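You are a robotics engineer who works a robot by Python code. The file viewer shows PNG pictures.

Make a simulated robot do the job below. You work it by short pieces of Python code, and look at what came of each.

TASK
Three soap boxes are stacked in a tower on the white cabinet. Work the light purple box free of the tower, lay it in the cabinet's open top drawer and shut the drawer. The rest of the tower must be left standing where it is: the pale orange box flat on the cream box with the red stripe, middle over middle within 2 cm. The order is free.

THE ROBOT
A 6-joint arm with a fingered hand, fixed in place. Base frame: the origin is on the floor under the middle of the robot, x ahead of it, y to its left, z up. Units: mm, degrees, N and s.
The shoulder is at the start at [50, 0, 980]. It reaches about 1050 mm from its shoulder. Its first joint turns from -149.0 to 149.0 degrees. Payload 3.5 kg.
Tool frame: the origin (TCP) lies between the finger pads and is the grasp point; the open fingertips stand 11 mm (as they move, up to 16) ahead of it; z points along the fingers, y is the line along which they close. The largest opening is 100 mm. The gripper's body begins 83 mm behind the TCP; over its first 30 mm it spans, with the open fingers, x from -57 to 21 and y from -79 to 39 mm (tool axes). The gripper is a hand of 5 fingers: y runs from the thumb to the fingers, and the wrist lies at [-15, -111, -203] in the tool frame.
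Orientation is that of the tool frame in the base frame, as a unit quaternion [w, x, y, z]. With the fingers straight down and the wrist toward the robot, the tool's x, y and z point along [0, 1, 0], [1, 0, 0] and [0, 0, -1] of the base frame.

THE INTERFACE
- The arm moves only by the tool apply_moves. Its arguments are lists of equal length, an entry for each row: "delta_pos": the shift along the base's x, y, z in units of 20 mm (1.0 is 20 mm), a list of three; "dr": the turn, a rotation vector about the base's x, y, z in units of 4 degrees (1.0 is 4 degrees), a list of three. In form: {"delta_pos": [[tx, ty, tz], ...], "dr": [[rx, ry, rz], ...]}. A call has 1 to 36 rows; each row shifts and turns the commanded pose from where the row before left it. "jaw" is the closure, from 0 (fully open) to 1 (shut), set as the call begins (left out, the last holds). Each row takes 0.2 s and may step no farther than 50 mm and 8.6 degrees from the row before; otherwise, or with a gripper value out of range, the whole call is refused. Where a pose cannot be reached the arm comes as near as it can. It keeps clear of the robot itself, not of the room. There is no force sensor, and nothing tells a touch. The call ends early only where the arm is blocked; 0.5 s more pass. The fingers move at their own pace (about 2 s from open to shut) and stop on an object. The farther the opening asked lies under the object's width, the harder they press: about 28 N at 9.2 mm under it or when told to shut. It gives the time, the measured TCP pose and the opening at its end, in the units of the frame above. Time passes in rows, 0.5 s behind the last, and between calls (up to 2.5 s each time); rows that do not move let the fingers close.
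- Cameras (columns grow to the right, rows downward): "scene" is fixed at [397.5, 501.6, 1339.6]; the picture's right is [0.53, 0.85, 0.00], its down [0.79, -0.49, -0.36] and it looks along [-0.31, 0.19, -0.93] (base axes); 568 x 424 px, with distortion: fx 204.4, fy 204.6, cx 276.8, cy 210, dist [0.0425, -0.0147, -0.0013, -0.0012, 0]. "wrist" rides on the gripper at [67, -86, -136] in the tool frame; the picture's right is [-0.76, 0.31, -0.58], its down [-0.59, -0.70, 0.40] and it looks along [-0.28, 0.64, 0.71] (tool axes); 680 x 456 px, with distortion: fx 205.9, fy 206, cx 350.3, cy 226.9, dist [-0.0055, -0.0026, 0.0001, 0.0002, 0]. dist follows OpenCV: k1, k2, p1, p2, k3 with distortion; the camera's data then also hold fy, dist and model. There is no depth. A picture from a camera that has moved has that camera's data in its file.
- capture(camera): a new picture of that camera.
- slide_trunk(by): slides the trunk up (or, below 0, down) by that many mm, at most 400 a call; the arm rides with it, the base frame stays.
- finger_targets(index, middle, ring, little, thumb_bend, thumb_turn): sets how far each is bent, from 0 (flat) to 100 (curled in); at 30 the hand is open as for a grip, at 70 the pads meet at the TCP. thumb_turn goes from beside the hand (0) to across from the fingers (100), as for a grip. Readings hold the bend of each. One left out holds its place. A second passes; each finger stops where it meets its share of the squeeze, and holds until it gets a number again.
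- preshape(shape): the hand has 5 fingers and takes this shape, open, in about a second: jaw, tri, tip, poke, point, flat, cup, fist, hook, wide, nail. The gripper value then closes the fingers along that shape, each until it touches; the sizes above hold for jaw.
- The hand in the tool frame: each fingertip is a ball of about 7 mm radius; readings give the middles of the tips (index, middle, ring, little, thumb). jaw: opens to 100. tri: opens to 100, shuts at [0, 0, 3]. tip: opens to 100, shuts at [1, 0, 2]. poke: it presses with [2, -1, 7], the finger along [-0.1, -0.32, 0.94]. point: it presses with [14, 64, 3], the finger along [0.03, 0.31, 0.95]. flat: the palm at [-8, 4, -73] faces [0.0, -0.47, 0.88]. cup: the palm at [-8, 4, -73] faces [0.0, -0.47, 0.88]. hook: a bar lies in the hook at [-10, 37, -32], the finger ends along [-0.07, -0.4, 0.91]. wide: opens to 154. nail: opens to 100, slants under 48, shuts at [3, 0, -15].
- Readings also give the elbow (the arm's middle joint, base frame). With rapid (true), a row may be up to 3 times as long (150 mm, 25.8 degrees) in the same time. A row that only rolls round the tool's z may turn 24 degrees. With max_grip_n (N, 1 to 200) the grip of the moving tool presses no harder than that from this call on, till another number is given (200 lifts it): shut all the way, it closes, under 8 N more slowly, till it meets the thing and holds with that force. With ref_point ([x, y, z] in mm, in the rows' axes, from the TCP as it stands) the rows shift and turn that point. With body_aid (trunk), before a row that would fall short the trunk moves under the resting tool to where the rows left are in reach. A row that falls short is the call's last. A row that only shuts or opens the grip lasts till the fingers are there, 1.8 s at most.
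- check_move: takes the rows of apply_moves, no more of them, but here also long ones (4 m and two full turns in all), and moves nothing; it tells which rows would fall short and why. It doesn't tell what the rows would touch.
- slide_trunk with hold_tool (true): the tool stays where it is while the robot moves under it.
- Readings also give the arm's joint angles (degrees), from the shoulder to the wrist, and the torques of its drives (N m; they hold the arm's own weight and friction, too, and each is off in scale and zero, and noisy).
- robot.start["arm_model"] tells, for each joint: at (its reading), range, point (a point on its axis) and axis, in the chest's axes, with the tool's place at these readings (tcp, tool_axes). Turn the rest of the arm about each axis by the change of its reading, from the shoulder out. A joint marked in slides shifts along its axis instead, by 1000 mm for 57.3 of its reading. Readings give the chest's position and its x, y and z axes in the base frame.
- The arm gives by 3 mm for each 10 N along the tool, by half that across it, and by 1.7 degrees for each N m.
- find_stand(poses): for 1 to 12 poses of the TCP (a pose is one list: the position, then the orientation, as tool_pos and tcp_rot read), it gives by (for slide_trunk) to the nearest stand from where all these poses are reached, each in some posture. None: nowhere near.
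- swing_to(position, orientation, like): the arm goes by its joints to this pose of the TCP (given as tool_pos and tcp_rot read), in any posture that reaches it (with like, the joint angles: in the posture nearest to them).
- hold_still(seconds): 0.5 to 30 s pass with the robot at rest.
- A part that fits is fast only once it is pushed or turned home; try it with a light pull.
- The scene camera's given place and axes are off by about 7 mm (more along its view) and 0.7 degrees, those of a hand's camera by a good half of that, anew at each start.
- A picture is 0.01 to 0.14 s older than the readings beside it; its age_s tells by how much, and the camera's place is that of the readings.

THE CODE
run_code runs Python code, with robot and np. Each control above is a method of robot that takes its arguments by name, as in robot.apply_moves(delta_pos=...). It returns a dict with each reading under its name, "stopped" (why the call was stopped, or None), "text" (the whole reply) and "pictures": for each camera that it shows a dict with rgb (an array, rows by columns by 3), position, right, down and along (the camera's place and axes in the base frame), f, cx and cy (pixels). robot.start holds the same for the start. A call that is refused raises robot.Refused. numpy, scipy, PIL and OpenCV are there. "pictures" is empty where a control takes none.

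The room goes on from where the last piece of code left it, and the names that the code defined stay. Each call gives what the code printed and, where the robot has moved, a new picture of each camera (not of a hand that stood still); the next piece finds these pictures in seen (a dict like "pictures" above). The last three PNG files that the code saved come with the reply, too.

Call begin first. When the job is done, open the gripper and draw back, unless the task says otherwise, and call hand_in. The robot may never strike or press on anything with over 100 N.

Request:
begin()

```text
The code runs in /workdir/runs/start0.
t: 0.0
tool_pos: [437.9, 437.4, 1055.8]
tcp_rot: [0.001, 0.707, 0.707, 0.0]
width: 100.2
shape: jaw
bend: [30.0, 30.0, 30.0, 30.0, 30.0, 98.0]
fingertips: [[6.9, 55.1, -0.4], [-10.9, 57.5, 4.0], [-26.9, 56.5, -0.5], [-42.5, 53.6, -20.7], [0.0, -57.4, 3.4]]
joint angles: [-56.5, 119.1, 0.0, 5.5, -30.3, -95.6, 47.1]
joint torques: [0.34, 14.15, 0.56, 13.41, -0.48, 0.52, 0.07]
elbow: [281.1, 347.3, 1212.3]
trunk travel left (down, up): [-475.0, 235.0]
chest position: [0.0, 1.4, 978.9]
chest axes: [[1.0, 0.0, -0.0001], [0.0, 1.0, -0.0017], [0.0001, 0.0017, 1.0]]
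at 0 s; pictures: scene, wrist
```

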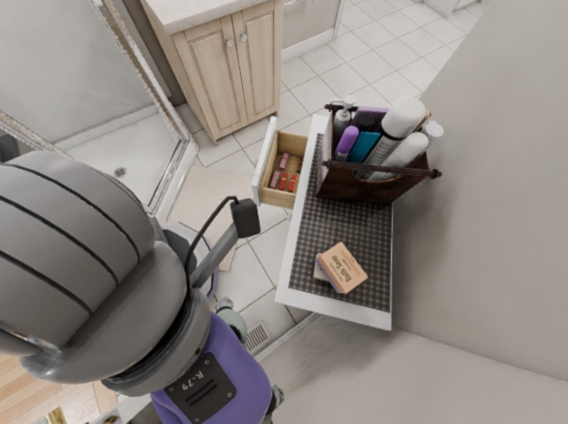

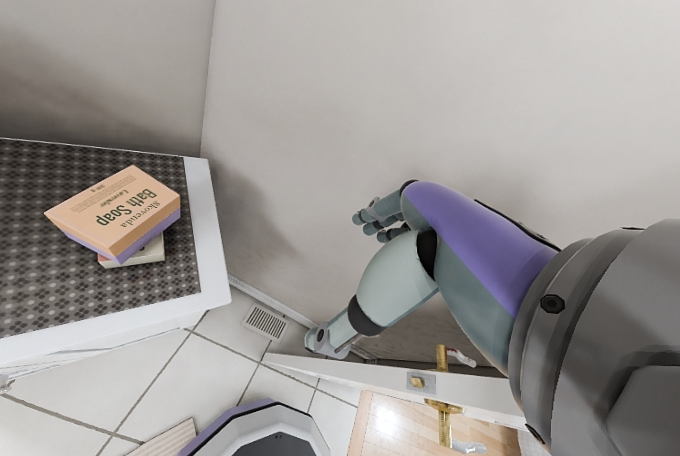

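```python
import cv2, json
from PIL import Image
s=robot.start
for k,v in s.items():
    if k!='pictures': print(k, v)
for n,p in s['pictures'].items():
    print(n,{k:v for k,v in p.items() if k!='rgb'})
def save(p,name,scale=2,crop=None):
    im=p['rgb']
    if crop: im=im[crop[1]:crop[3],crop[0]:crop[2]]
    im=cv2.resize(im,None,fx=scale,fy=scale,interpolation=cv2.INTER_CUBIC)
    Image.fromarray(im).save(name)
save(s['pictures']['scene'],'a.png',4,(220,70,460,350))
save(s['pictures']['wrist'],'b.png',4,(0,120,260,360))
```

```text
stopped None
text t: 0.0
tool_pos: [437.9, 437.4, 1055.8]
tcp_rot: [0.001, 0.707, 0.707, 0.0]
width: 100.2
shape: jaw
bend: [30.0, 30.0, 30.0, 30.0, 30.0, 98.0]
fingertips: [[6.9, 55.1, -0.4], [-10.9, 57.5, 4.0], [-26.9, 56.5, -0.5], [-42.5, 53.6, -20.7], [0.0, -57.4, 3.4]]
joint angles: [-56.5, 119.1, 0.0, 5.5, -30.3, -95.6, 47.1]
joint torques: [0.34, 14.15, 0.56, 13.41, -0.48, 0.52, 0.07]
elbow: [281.1, 347.3, 1212.3]
trunk travel left (down, up): [-475.0, 235.0]
chest position: [0.0, 1.4, 978.9]
chest axes: [[1.0, 0.0, -0.0001], [0.0, 1.0, -0.0017], [0.0001, 0.0017, 1.0]]
t 0.0
tool_pos [437.9, 437.4, 1055.8]
tcp_rot [0.001, 0.707, 0.707, 0.0]
width 100.2
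shape jaw
bend [30.0, 30.0, 30.0, 30.0, 30.0, 98.0]
fingertips [[6.9, 55.1, -0.4], [-10.9, 57.5, 4.0], [-26.9, 56.5, -0.5], [-42.5, 53.6, -20.7], [0.0, -57.4, 3.4]]
joint angles [-56.5, 119.1, 0.0, 5.5, -30.3, -95.6, 47.1]
joint torques [0.34, 14.15, 0.56, 13.41, -0.48, 0.52, 0.07]
elbow [281.1, 347.3, 1212.3]
trunk travel left (down, up) [-475.0, 235.0]
chest position [0.0, 1.4, 978.9]
chest axes [[1.0, 0.0, -0.0001], [0.0, 1.0, -0.0017], [0.0001, 0.0017, 1.0]]
arm_model {'at': [-56.5, 119.1, 0.0, 5.55, -30.26, -95.61, 47.09], 'range': [[-147.0, 147.0], [38.0, 138.0], [0.0, 0.0], [0.0, 19.0], [-164.0, 164.0], [-115.0, 115.0], [-172.0, 172.0]], 'point': [[49.9, -1.4, -129.7], [49.9, -1.7, 0.3], [223.5, 260.3, 175.9], [279.8, 345.4, 232.8], [279.8, 345.4, 232.8], [328.1, 418.1, 281.6], [367.2, 418.3, 229.7]], 'axis': [[0.0001, 0.0017, -1.0], [0.8338, -0.552, -0.0008], [0.0, 0.0, 0.0], [0.4823, 0.7278, 0.4876], [0.4823, 0.7278, 0.4876], [0.5849, -0.6819, 0.4392], [0.6019, 0.0019, -0.7985]], 'slides': [False, False, False, True, False, False, False], 'tcp': [439.3, 433.6, 78.7], 'tool_axes': [[0.0, 1.0, 0.0024], [1.0, 0.0, 0.0001], [0.0001, 0.0024, -1.0]]}
scene {'position': array([ 397.5,  501.6, 1339.6]), 'right': array([0.5256, 0.8507, 0.    ]), 'down': array([ 0.7938, -0.4904, -0.3597]), 'along': array([-0.306 ,  0.189 , -0.9331]), 'f': 204.4, 'cx': 276.8, 'cy': 210.0, 'fy': 204.6, 'dist': array([ 0.0425, -0.0147, -0.0013, -0.0012,  0.    ]), 'model': 'radial', 'age_s': 0.043}
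wrist {'position': array([ 353.8,  503.1, 1191.3]), 'right': array([ 0.3069, -0.7574,  0.5765]), 'down': array([-0.7025, -0.5888, -0.3996]), 'along': array([ 0.642 , -0.2824, -0.7128]), 'f': 205.9, 'cx': 350.3, 'cy': 226.9, 'fy': 206.0, 'dist': array([-0.0055, -0.0026,  0.0001,  0.0002,  0.    ]), 'model': 'radial', 'age_s': 0.03}
at 0 s; pictures: a.png, b.png
```

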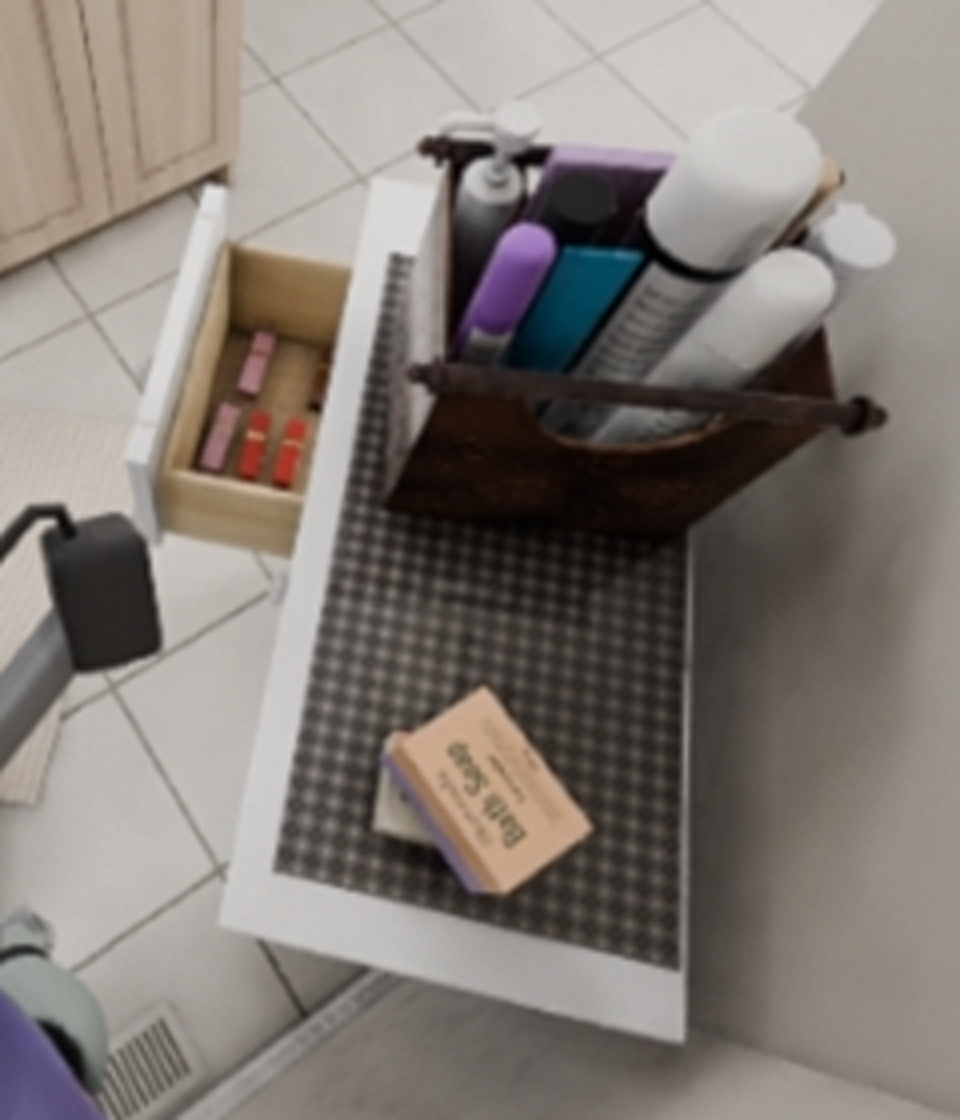

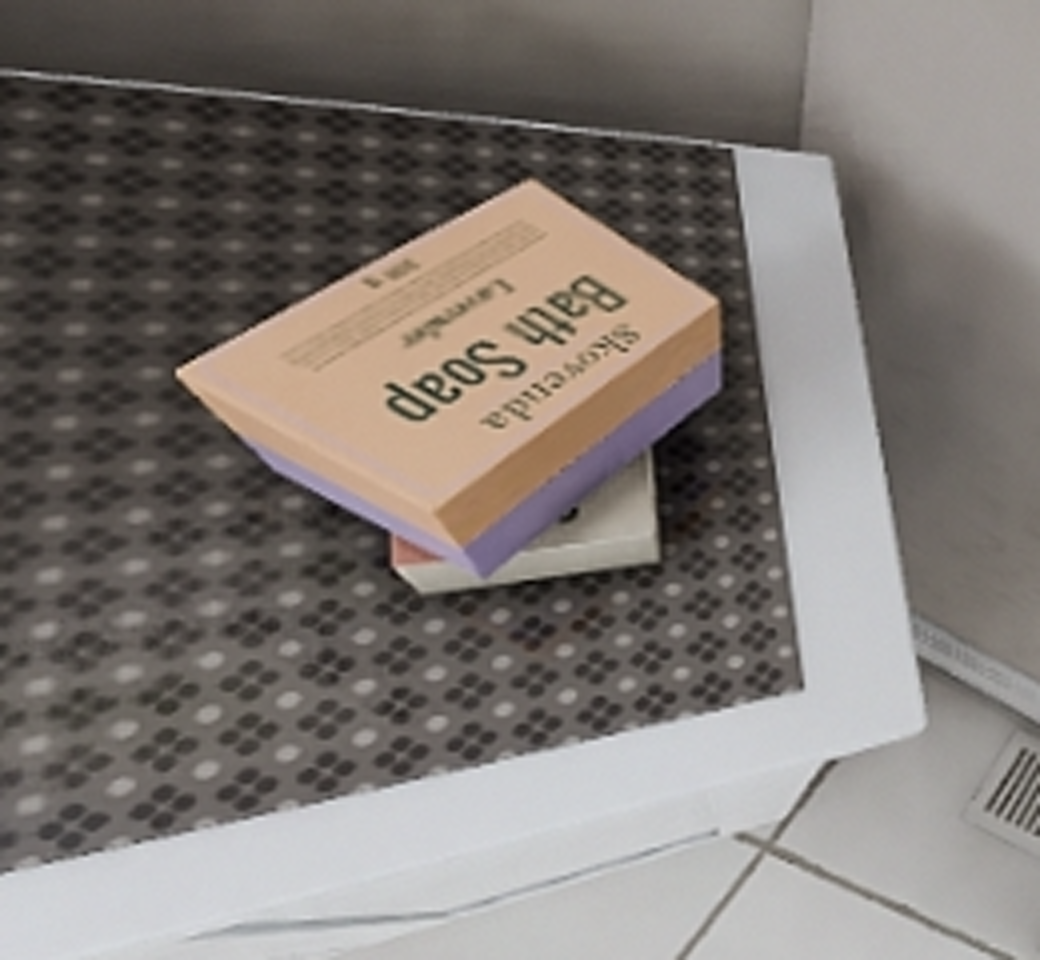

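```python
from scipy.spatial.transform import Rotation as Rot
np.set_printoptions(precision=1,suppress=True,linewidth=150)
def K(p): return np.array([[p['f'],0,p['cx']],[0,p['fy'],p['cy']],[0,0,1.]])
def Rc(p): return np.array([p['right'],p['down'],p['along']])
def ray(p,uv):
    n=cv2.undistortPointsIter(np.array([[uv]],float),K(p),np.array(p['dist'],float),None,None,(3,100,1e-9))[0,0]
    d=Rc(p).T@np.array([n[0],n[1],1.]); return np.array(p['position'],float),d/np.linalg.norm(d)
def onz(p,uv,z):
    o,d=ray(p,uv); return o+d*(z-o[2])/d[2]
def proj(p,X):
    X=np.atleast_2d(np.array(X,float)); c=(X-p['position'])@Rc(p).T
    return cv2.projectPoints(c,np.zeros(3),np.zeros(3),K(p),np.array(p['dist'],float))[0][:,0]
def tri(obs):
    A=np.zeros((3,3));b=np.zeros(3);rs=[]
    for p,uv in obs:
        o,d=ray(p,uv);M=np.eye(3)-np.outer(d,d);A+=M;b+=M@o;rs.append((o,M))
    X=np.linalg.solve(A,b); return X,np.array([np.linalg.norm(M@(X-o)) for o,M in rs])
def cz(uv,crop,sc): return ((uv[0]+.5)/sc-.5+crop[0],(uv[1]+.5)/sc-.5+crop[1])
S0=s['pictures']['scene'];W0=s['pictures']['wrist']
a=lambda u,v:(S0,cz((u,v),(220,70),4)); b=lambda u,v:(W0,cz((u,v),(0,120),4))
for n,o in dict(o1=[a(484,686),b(176,372)],o2=[a(593,826),b(532,179)],o3=[a(503,893),b(719,302)],o4=[a(404,736),b(437,511)],
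  cabFR=[a(220,922),b(927,725)],cabBR=[a(686,1043),b(830,156)],matFR=[a(274,871),b(803,689)],matBR=[a(680,968),b(735,149)],cream=[a(374,829),b(660,560)]).items():
    print(n,*tri(o))
```

```text
o1 [389.6 657.8 929.9] [1.6 1.6]
o2 [470.  661.5 924.4] [1.8 1.8]
o3 [469.9 607.1 925.3] [0.3 0.3]
o4 [389.4 606.7 931.5] [3.1 3.1]
cabFR [413.7 486.8 853. ] [0.6 0.6]
cabBR [594.  665.6 833.9] [1.4 1.4]
matFR [407.6 526.  843.3] [0.6 0.6]
matBR [563.3 683.9 843.1] [2.1 2.1]
cream [418.8 584.4 853.5] [0.5 0.5]
at 0 s; pictures: none, as the robot has not moved
```

```python
def ortho(p,z,x0,x1,y0,y1,res=1.0,grid=50):
    xs=np.arange(x0,x1,res);ys=np.arange(y1,y0,-res)
    X,Y=np.meshgrid(xs,ys);P=np.stack([X.ravel(),Y.ravel(),np.full(X.size,z)],1)
    uv=proj(p,P).reshape(X.shape+(2,)).astype(np.float32)
    dep=((P-p['position'])@p['along']).reshape(X.shape)
    im=cv2.remap(p['rgb'],uv[...,0],uv[...,1],cv2.INTER_CUBIC); im[dep<10]=0
    im=np.ascontiguousarray(im)
    if grid:
        for x in np.arange(np.ceil(x0/grid)*grid,x1,grid):
            c=int((x-x0)/res);cv2.line(im,(c,0),(c,8),(255,0,0),1);cv2.putText(im,str(int(x)),(c+2,20),0,.4,(255,0,0),1)
            for y in np.arange(np.ceil(y0/grid)*grid,y1,grid):
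                r=int((y1-y)/res);cv2.drawMarker(im,(c,r),(0,255,0),0,5,1)
        for y in np.arange(np.ceil(y0/grid)*grid,y1,grid):
            r=int((y1-y)/res);cv2.putText(im,str(int(y)),(0,r+4),0,.4,(255,0,0),1)
    return im
Image.fromarray(ortho(S0,843,-200,800,200,1200,1.0,100)).save('a.png')
save(S0,'b.png',2);save(W0,'c.png',2)
```

```text
at 0 s; pictures: a.png, b.png, c.png
```

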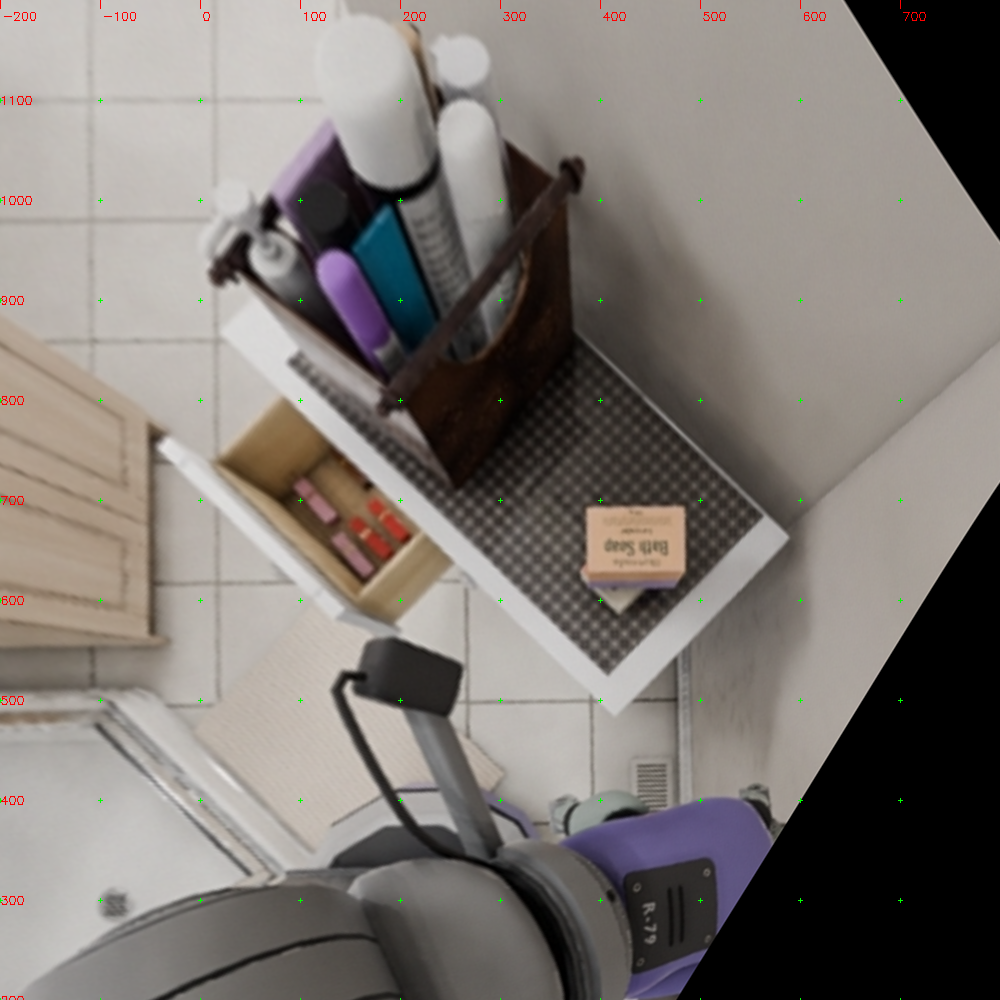

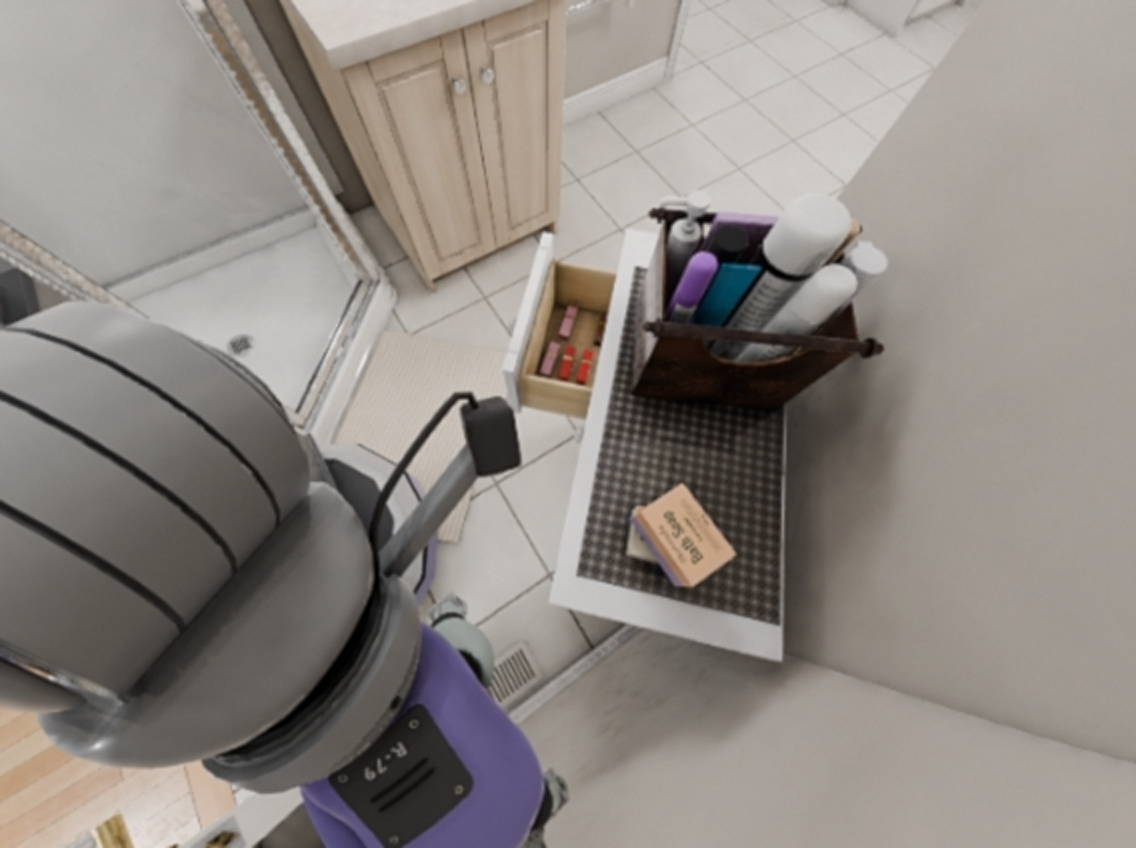

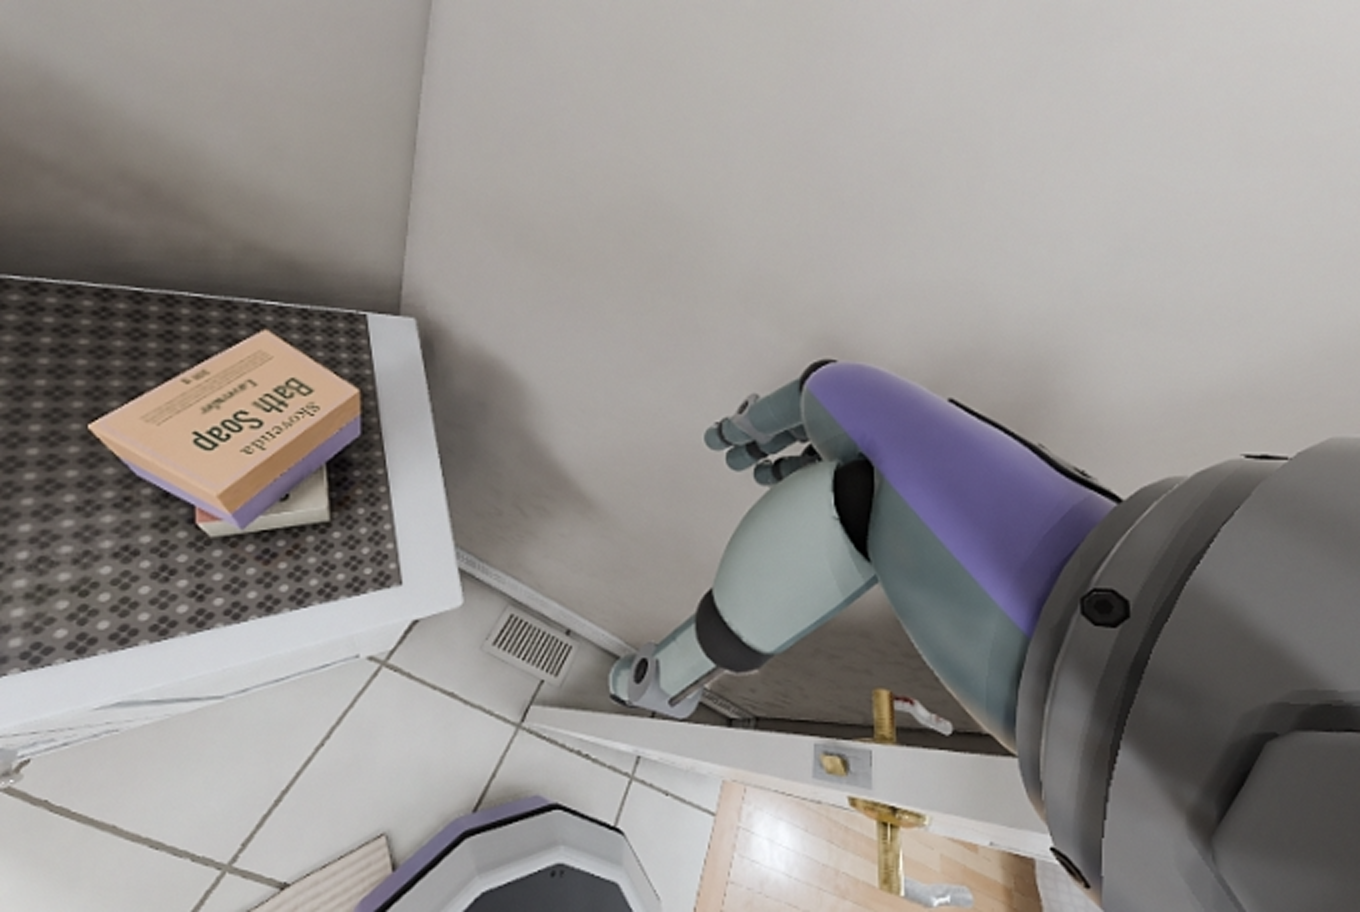

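```python
def q2R(q): return Rot.from_quat([q[1],q[2],q[3],q[0]]).as_matrix()
def R2q(R):
    q=Rot.from_matrix(R).as_quat(); return [float(q[3]),float(q[0]),float(q[1]),float(q[2])]
def Rdown(yaw,tilt=0,roll=0):
    # yaw: heading of tool y in base (deg); tilt>0: fingers lean toward +y_tool (wrist lower/back); roll about tool y
    c,s_=np.cos(np.radians(yaw)),np.sin(np.radians(yaw))
    y=np.array([c,s_,0]);z=np.array([0,0,-1.]);x=np.cross(y,z)
    R=np.stack([x,y,z],1)
    return R@Rot.from_euler('x',-tilt,degrees=True).as_matrix()@Rot.from_euler('y',roll,degrees=True).as_matrix()
st={'r':s,'p':np.array(s['tool_pos']),'R':q2R(s['tcp_rot'])}
def rows(p0,R0,p1,R1,step=25,astep=5):
    d=np.array(p1,float)-p0; rv=Rot.from_matrix(R1@R0.T).as_rotvec(degrees=True)
    n=int(max(1,np.ceil(np.linalg.norm(d)/step),np.ceil(np.linalg.norm(rv)/astep)))
    return [list(map(float,d/n/20))]*n,[list(map(float,rv/n/4))]*n
def show(r):
    print('t',r['t'],'pos',r['tool_pos'],'rot',r['tcp_rot'],'w',r['width'],'stopped',r['stopped']);print('  j',r['joint angles'],'tq',r['joint torques'],'trunk',r['trunk travel left (down, up)'])
def sync(r):
    st['r']=r;st['p']=np.array(r['tool_pos']);st['R']=q2R(r['tcp_rot'])
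def go(p,R=None,step=25,astep=5,quiet=False,**kw):
    R=st['R'] if R is None else R
    dp,dr=rows(st['p'],st['R'],p,R,step,astep)
    for i in range(0,len(dp),36):
        r=robot.apply_moves(delta_pos=dp[i:i+36],dr=dr[i:i+36],**kw)
        if r['stopped']:
            print('STOPPED',r['text']);sync(r);raise RuntimeError('stopped')
    st['r']=r;st['p']=np.array(p,float);st['R']=R
    e=np.array(r['tool_pos'])-p; ea=Rot.from_matrix(q2R(r['tcp_rot'])@R.T).as_rotvec(degrees=True)
    if not quiet: show(r);print('  err',e,ea)
    return r
def chk(wps):
    p0,R0=st['p'],st['R'];DP=[];DR=[]
    for p,R in wps:
        dp,dr=rows(p0,R0,p,R,1e4,1e3);DP+=dp;DR+=dr;p0,R0=np.array(p,float),R
    r=robot.check_move(delta_pos=DP,dr=DR);print(r['text']);return r
def cap(n='wrist'): return robot.capture(camera=n)['pictures'][n]
print(Rdown(0),Rdown(90),Rdown(90,20))
for nm,uv in dict(doorfoot=(265,358),base1=(232,283),base2=(330,340)).items(): print(nm,onz(W0,uv,0))
for z in (900,1000): print('latch',onz(W0,(418,382),z),onz(W0,(440,346),z))
print('S base',onz(S0,(310,317),0),onz(S0,(260,357),0))
chk([((420,520,1056),Rdown(45)),((420,560,1040),Rdown(90))])
```

```text
[[ 0.  1.  0.]
 [ 1.  0.  0.]
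 [ 0.  0. -1.]] [[-1.  0.  0.]
 [ 0.  1.  0.]
 [ 0.  0. -1.]] [[-1.   0.   0. ]
 [ 0.   0.9  0.3]
 [ 0.   0.3 -0.9]]
doorfoot [418.3 164.4   0. ]
base1 [635.9 496.2   0. ]
base2 [ 625.  -136.6    0. ]
latch [428.7 157.7 900. ] [508.8 101.5 900. ]
latch [ 403.   276.3 1000. ] [ 455.6  239.4 1000. ]
S base [625.2 587.7   0. ] [638.4 246.3   0. ]
every row is in reach
fingertips at the last pose, as now bent (base frame): [[416.0, 614.0, 1041.0], [433.0, 616.0, 1037.0], [450.0, 616.0, 1041.0], [465.0, 612.0, 1062.0], [422.0, 501.0, 1039.0]]
at 0 s; pictures: scene, wrist
```

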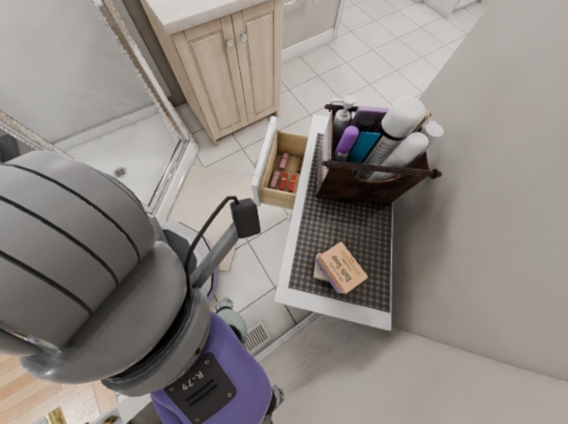

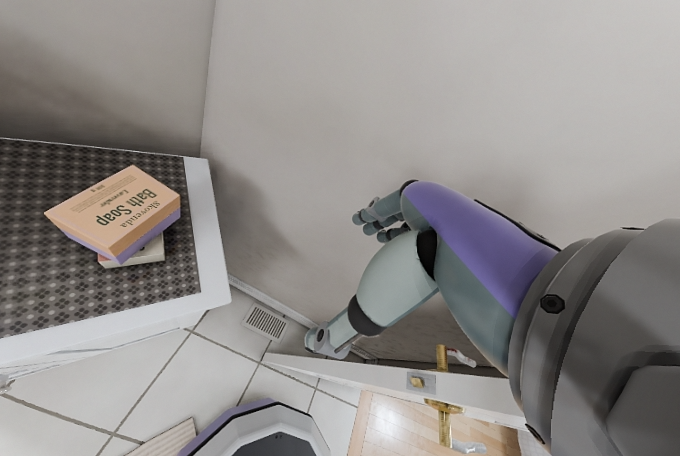

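```python
go((420,520,1030),Rdown(45)); W1=cap()
go((420,560,1010),Rdown(90)); W2=cap()
save(W1,'a.png',2);save(W2,'b.png',2)
```

```text
t 2.5 pos [420.9, 520.3, 1030.1] rot [-0.002, 0.383, 0.924, 0.001] w 100.2 stopped None
  j [-54.6, 115.9, 0.0, 5.9, -5.7, -79.2, 8.9] tq [0.79, 15.14, 0.56, 12.57, 0.04, 0.75, 0.06] trunk [-475.0, 235.0]
  err [0.9 0.3 0.1] [ 0.2  0.2 -0. ]
t 5.9 pos [421.0, 560.2, 1011.6] rot [-0.002, 0.0, 1.0, 0.0] w 100.2 stopped None
  j [-49.1, 111.8, 0.0, 8.9, 23.5, -82.8, -37.6] tq [1.02, 16.16, 0.56, 10.43, 0.76, 0.5, 0.03] trunk [-475.0, 235.0]
  err [1.  0.2 1.6] [0.  0.2 0. ]
at 6 s; pictures: scene, wrist, a.png, b.png
```

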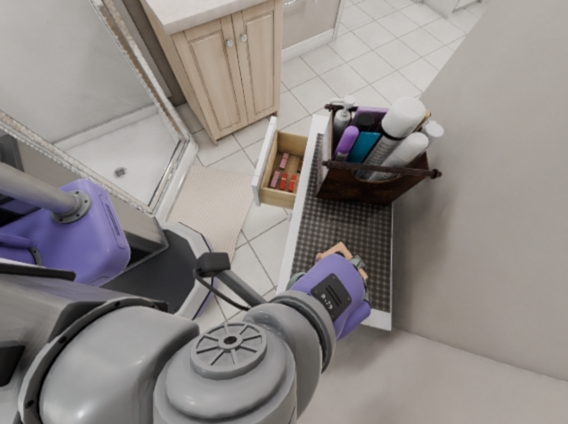

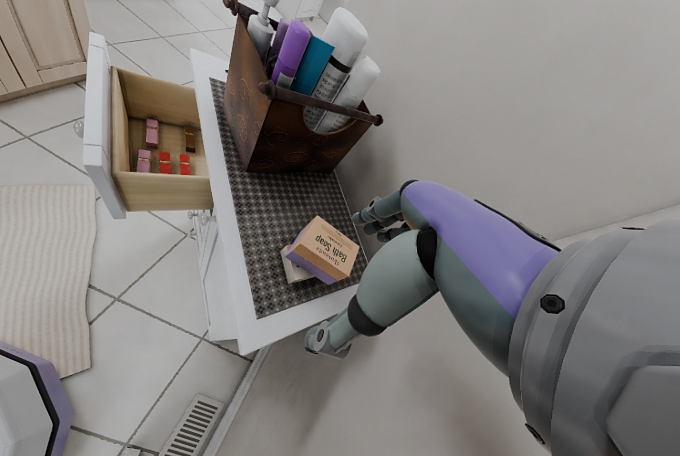

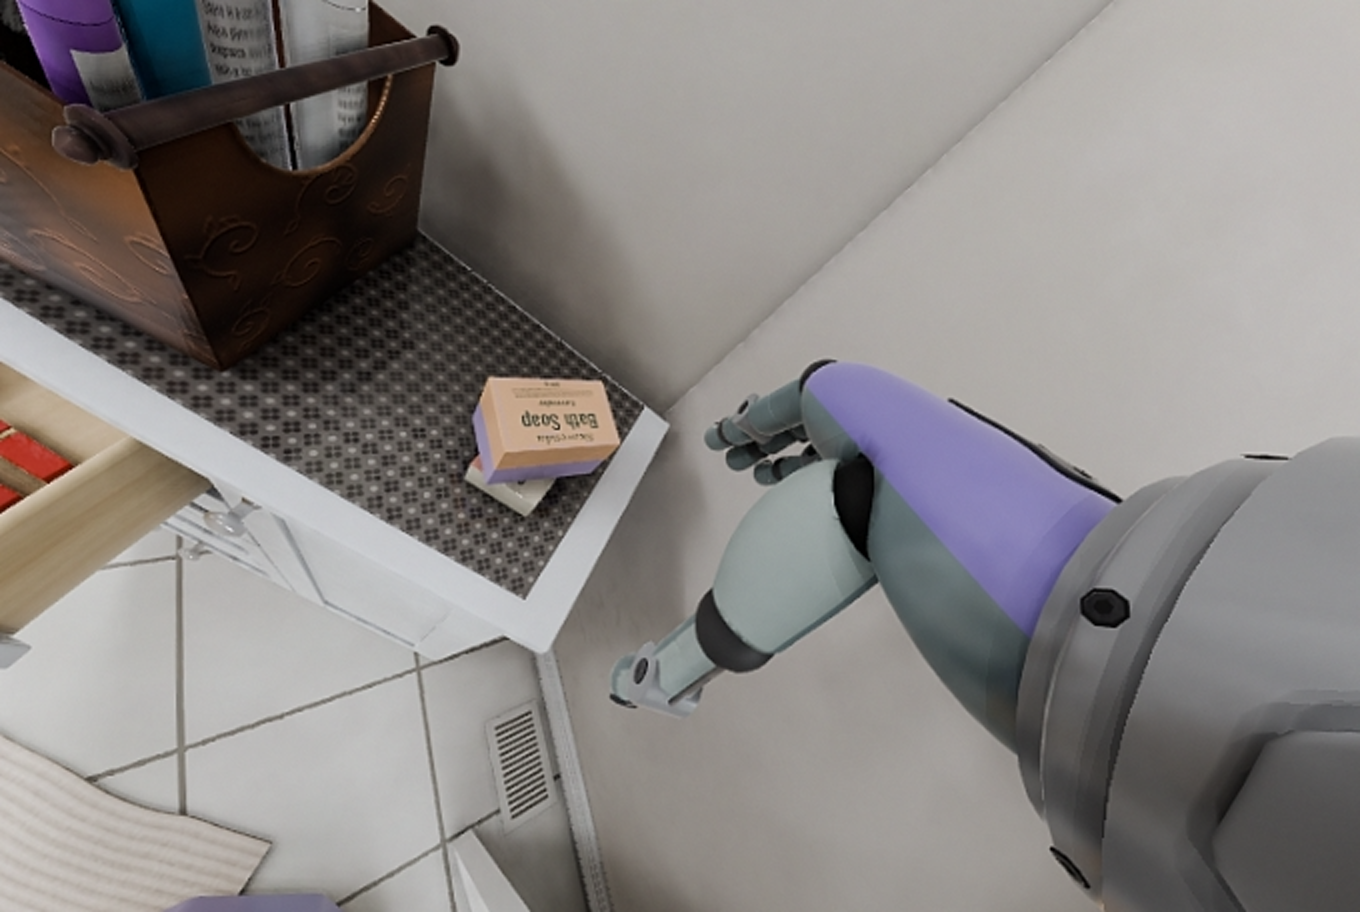

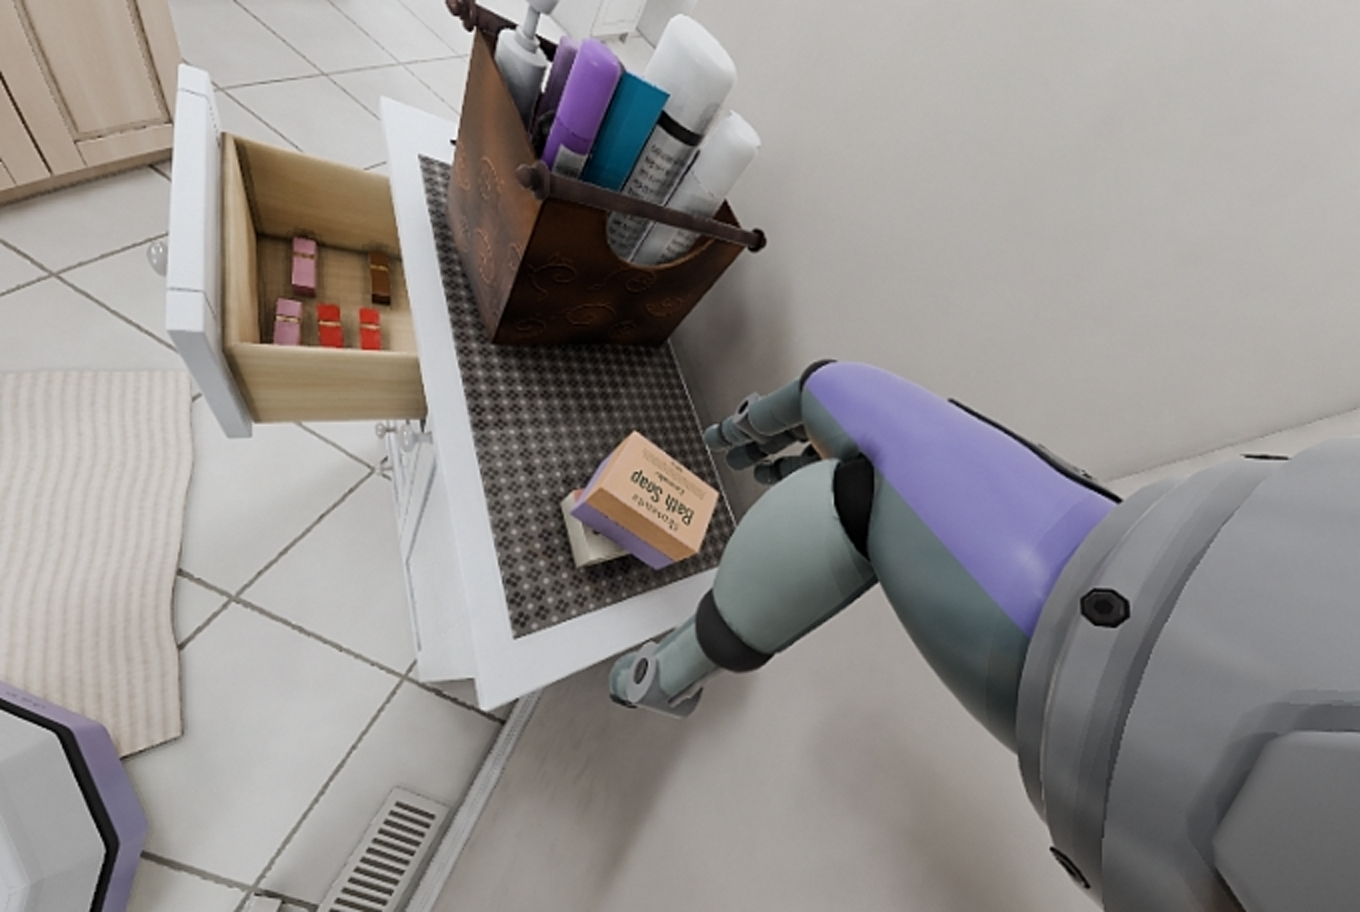

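```python
go((420,540,950),Rdown(70)); W3=cap()
go((340,540,950),Rdown(70)); W4=cap()
save(W3,'a.png',2);save(W4,'b.png',2)
chk([((230,600,950),Rdown(70)),((170,660,930),Rdown(90))])
```

```text
t 7.3 pos [422.2, 537.8, 952.2] rot [-0.002, 0.174, 0.985, 0.0] w 100.2 stopped None
  j [-50.9, 107.7, 0.0, 5.6, 12.1, -72.7, -18.9] tq [0.25, 15.8, 0.43, 8.45, 0.35, 0.72, 0.08] trunk [-475.0, 235.0]
  err [ 2.2 -2.2  2.2] [ 0.   0.2 -0. ]
t 8.5 pos [340.5, 538.3, 951.3] rot [-0.001, 0.175, 0.985, -0.002] w 100.2 stopped None
  j [-58.0, 109.3, 0.0, 3.1, 7.5, -73.0, -11.7] tq [0.8, 14.71, 0.49, 9.65, 0.42, 0.7, 0.07] trunk [-475.0, 235.0]
  err [ 0.5 -1.7  1.3] [-0.2  0.2 -0.1]
every row is in reach
fingertips at the last pose, as now bent (base frame): [[165.0, 714.0, 931.0], [182.0, 716.0, 927.0], [199.0, 716.0, 931.0], [214.0, 712.0, 952.0], [171.0, 601.0, 928.0]]
at 9 s; pictures: scene, wrist, a.png, b.png
```

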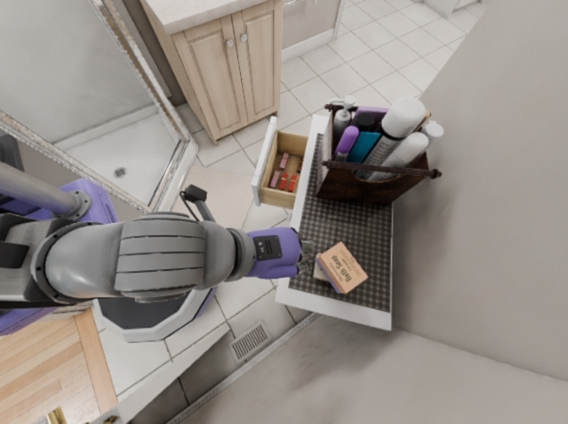

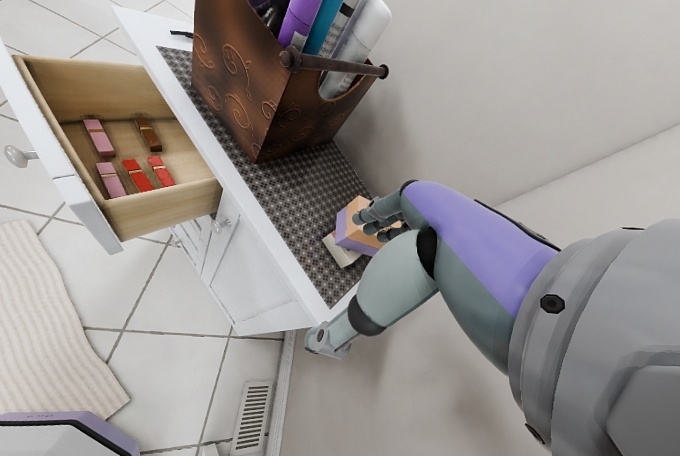

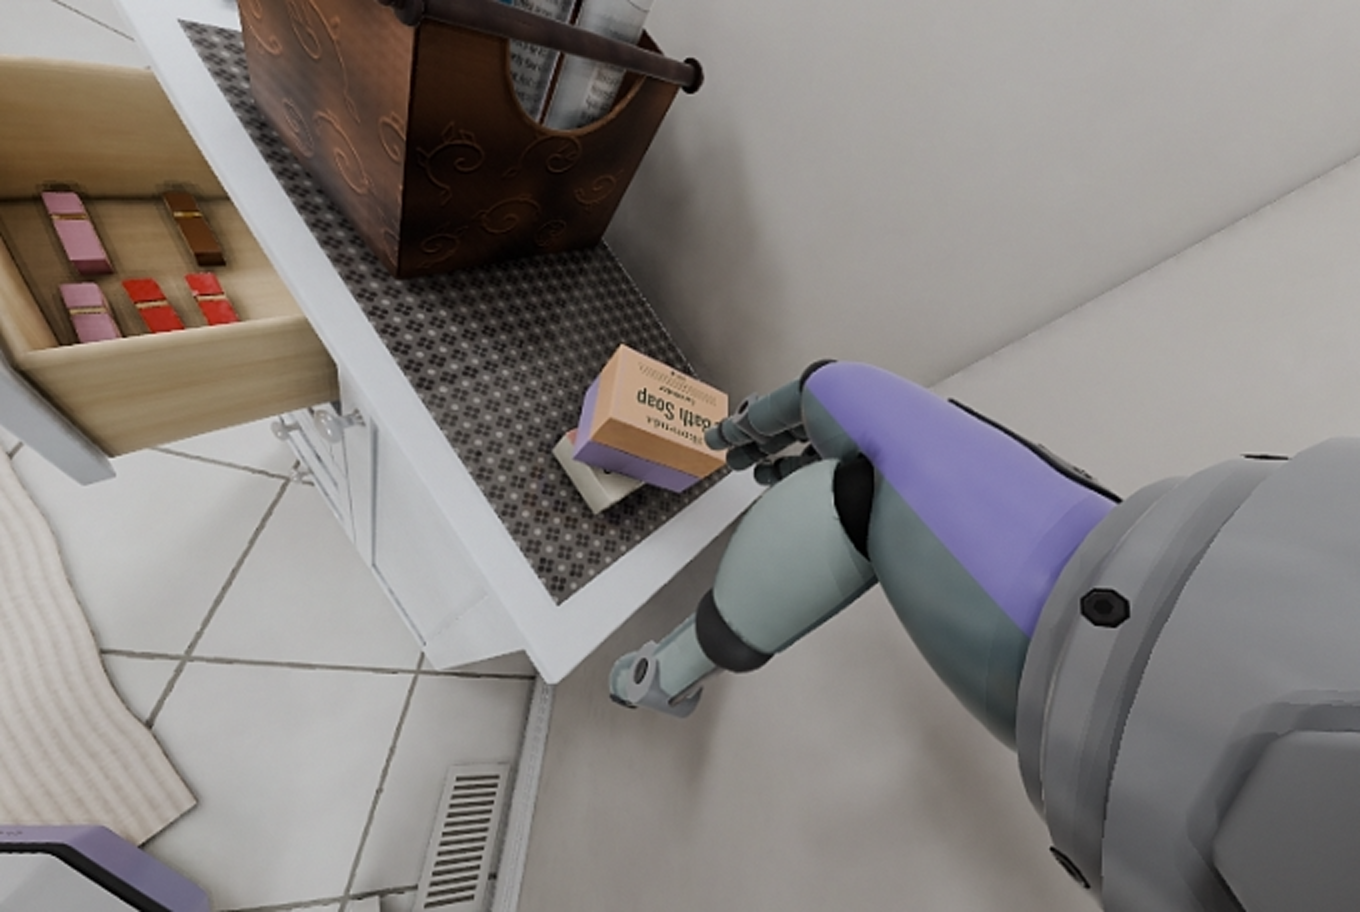

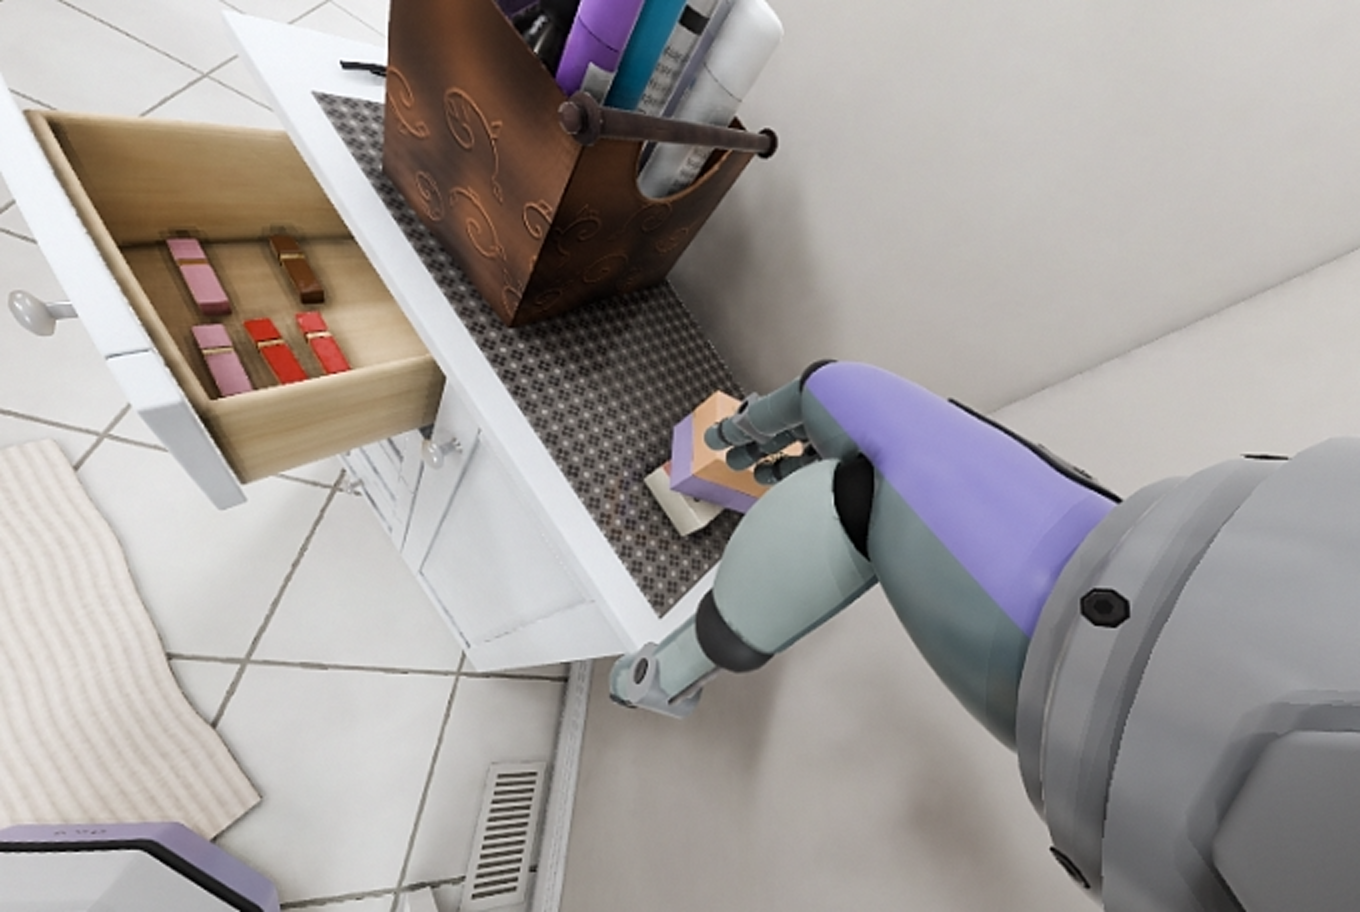

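```python
h=lambda p,u,v:(p,cz((u,v),(0,0),2))
F=dict(
 o1=[b(176,372),h(W1,489,377),h(W2,634,432),h(W3,621,344),h(W4,717,391)],
 o2=[b(532,179),h(W1,602,380),h(W2,718,492)],
 o3=[b(719,302),h(W1,619,443),h(W2,698,551)],
 o4=[b(437,511),h(W1,503,451),h(W2,597,486),h(W3,607,417)],
 p4low=[b(483,579),h(W1,486,484),h(W2,571,514),h(W3,573,458),h(W4,670,487)],
 p3low=[b(719,388),h(W1,587,474),h(W2,657,570),h(W3,682,492)],
 creamlow=[b(660,560),h(W1,526,515),h(W2,577,567),h(W3,594,514),h(W4,683,535)],
 cabFR=[b(927,725),h(W1,546,652),h(W2,485,710),h(W3,553,683)],
 matFR=[b(803,689),h(W1,525,600),h(W2,514,637),h(W3,557,605),h(W4,660,618)],
 matFL=[h(W2,418,154),h(W3,178,19),h(W4,312,91),a(389,253)],
 cabFL=[h(W2,381,96),h(W4,223,11),a(371,180)],
 caddyFRlow=[h(W1,220,369),h(W2,493,343),h(W3,398,277),h(W4,510,326)],
 caddyBRlow=[h(W1,414,246),h(W2,665,345),h(W3,600,244),h(W4,665,280)],
 barF=[h(W1,70,142),h(W2,527,177),h(W4,570,117),a(415,374)],
 barB=[h(W1,452,46),h(W2,762,240),h(W3,698,75),h(W4,773,143),a(880,415)],
 barFL=[h(W2,455,5),a(424,147)],
 knob=[h(W2,157,257),h(W4,30,312)],
 dFRtop_out=[h(W2,228,347),h(W3,18,357),h(W4,203,408),a(160,474)],
 dFLtop_out=[h(W2,222,132),h(W4,25,110),a(226,241)],
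 dFRlow=[h(W2,254,421),h(W3,110,458),h(W4,243,484)],
 frontRlow=[h(W2,228,437),h(W3,82,486),h(W4,222,509)],
 frontRtop=[h(W2,167,330),h(W4,138,411),a(126,460)],
 frontLtop=[h(W2,179,65),a(203,185)],
 floorFL=[h(W2,258,233),h(W4,120,247)],
)
def uvw(X): return np.array([(-X[0]+X[1])/2**.5,(X[0]+X[1])/2**.5,X[2]])
for n,o in F.items():
    X,e=tri(o);print(n,X,'uv',uvw(X),e)
```

```text
o1 [396.7 679.3 891.1] uv [199.9 760.9 891.1] [0.4 0.6 0.8 0.9 0.3]
o2 [482.1 675.7 898.1] uv [136.9 818.6 898.1] [0.6 0.7 0.7]
o3 [481.7 618.  898.4] uv [ 96.4 777.6 898.4] [0.7 0.8 0.8]
o4 [395.9 620.7 890.7] uv [159.  718.8 890.7] [1.4 0.8 0.9 0.5]
p4low [396.3 620.2 831.3] uv [158.3 718.7 831.3] [1.1 0.5 1.6 0.2 0.8]
p3low [481.2 617.2 836.6] uv [ 96.2 776.7 836.6] [0.6 3.1 2.1 1.2]
creamlow [429.3 597.1 800.8] uv [118.6 725.8 800.8] [0.5 0.6 0.7 1.2 0.2]
cabFR [424.7 484.7 791. ] uv [ 42.5 643.  791. ] [0.3 1.  1.1 1.2]
matFR [414.8 529.5 798.7] uv [ 81.1 667.7 798.7] [0.3 1.8 1.6 0.5 0.6]
matFL [ 76.1 857.8 813.5] uv [552.8 660.4 813.5] [4.5 3.7 0.5 7.9]
cabFL [ 10.7 885.8 816.9] uv [618.8 633.9 816.9] [6.9 2.3 8.4]
caddyFRlow [253.  738.4 796.8] uv [343.2 701.  796.8] [1.4 0.8 0.4 0.5]
caddyBRlow [382.1 877.8 812.2] uv [350.5 890.8 812.2] [4.8 4.4 0.2 2.6]
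barF [245.1 713.8 979. ] uv [331.5 678.  979. ] [2.9 4.7 2.1 4.4]
barB [388.8 888.8 979.9] uv [353.6 903.4 979.9] [2.7 2.5 1.9 1.2 5.3]
barFL [128.6 804.1 982. ] uv [477.6 659.5 982. ] [5.4 5.4]
knob [ -8.5 676.  691.4] uv [484.  472.  691.4] [0.5 0.5]
dFRtop_out [119.  616.8 755.7] uv [352.  520.3 755.7] [4.5 3.6 1.9 6.7]
dFLtop_out [-55.7 785.2 746.8] uv [594.6 515.9 746.8] [4.7 2.  6.6]
dFRlow [107.4 623.1 603.8] uv [364.7 516.6 603.8] [1.  0.8 0.3]
frontRlow [103.1 600.  598.3] uv [351.3 497.2 598.3] [0.7 1.1 0.5]
frontRtop [109.6 593.4 786.2] uv [342.1 497.  786.2] [4.8 0.7 5.2]
frontLtop [-87.4 783.7 784.9] uv [615.9 492.4 784.9] [8.1 8.1]
floorFL [-43.  790.9 630.5] uv [589.6 528.8 630.5] [0.8 0.8]
at 9 s; pictures: none, as the robot has not moved
```

```python
go((220,580,950),Rdown(70)); W5=cap()
go((130,650,900),Rdown(90)); W6=cap(); S6=cap('scene')
save(W5,'a.png',2);save(W6,'b.png',2)
```

```text
t 10.3 pos [220.1, 578.1, 952.3] rot [-0.001, 0.175, 0.985, -0.001] w 100.2 stopped None
  j [-72.5, 109.8, 0.0, 2.3, -1.5, -72.8, 2.6] tq [0.76, 13.95, 0.62, 9.48, 0.19, 0.8, 0.01] trunk [-475.0, 235.0]
  err [ 0.1 -1.9  2.3] [-0.1  0.1 -0.1]
t 12.0 pos [130.3, 649.6, 900.7] rot [-0.001, -0.002, 1.0, -0.003] w 100.2 stopped None
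  j [-79.8, 103.0, 0.0, 4.6, 6.9, -66.8, -11.1] tq [0.51, 15.73, 0.59, 6.44, 0.22, 0.78, 0.09] trunk [-475.0, 235.0]
  err [ 0.3 -0.4  0.7] [-0.3  0.1  0.2]
at 12 s; pictures: scene, wrist, a.png, b.png
```

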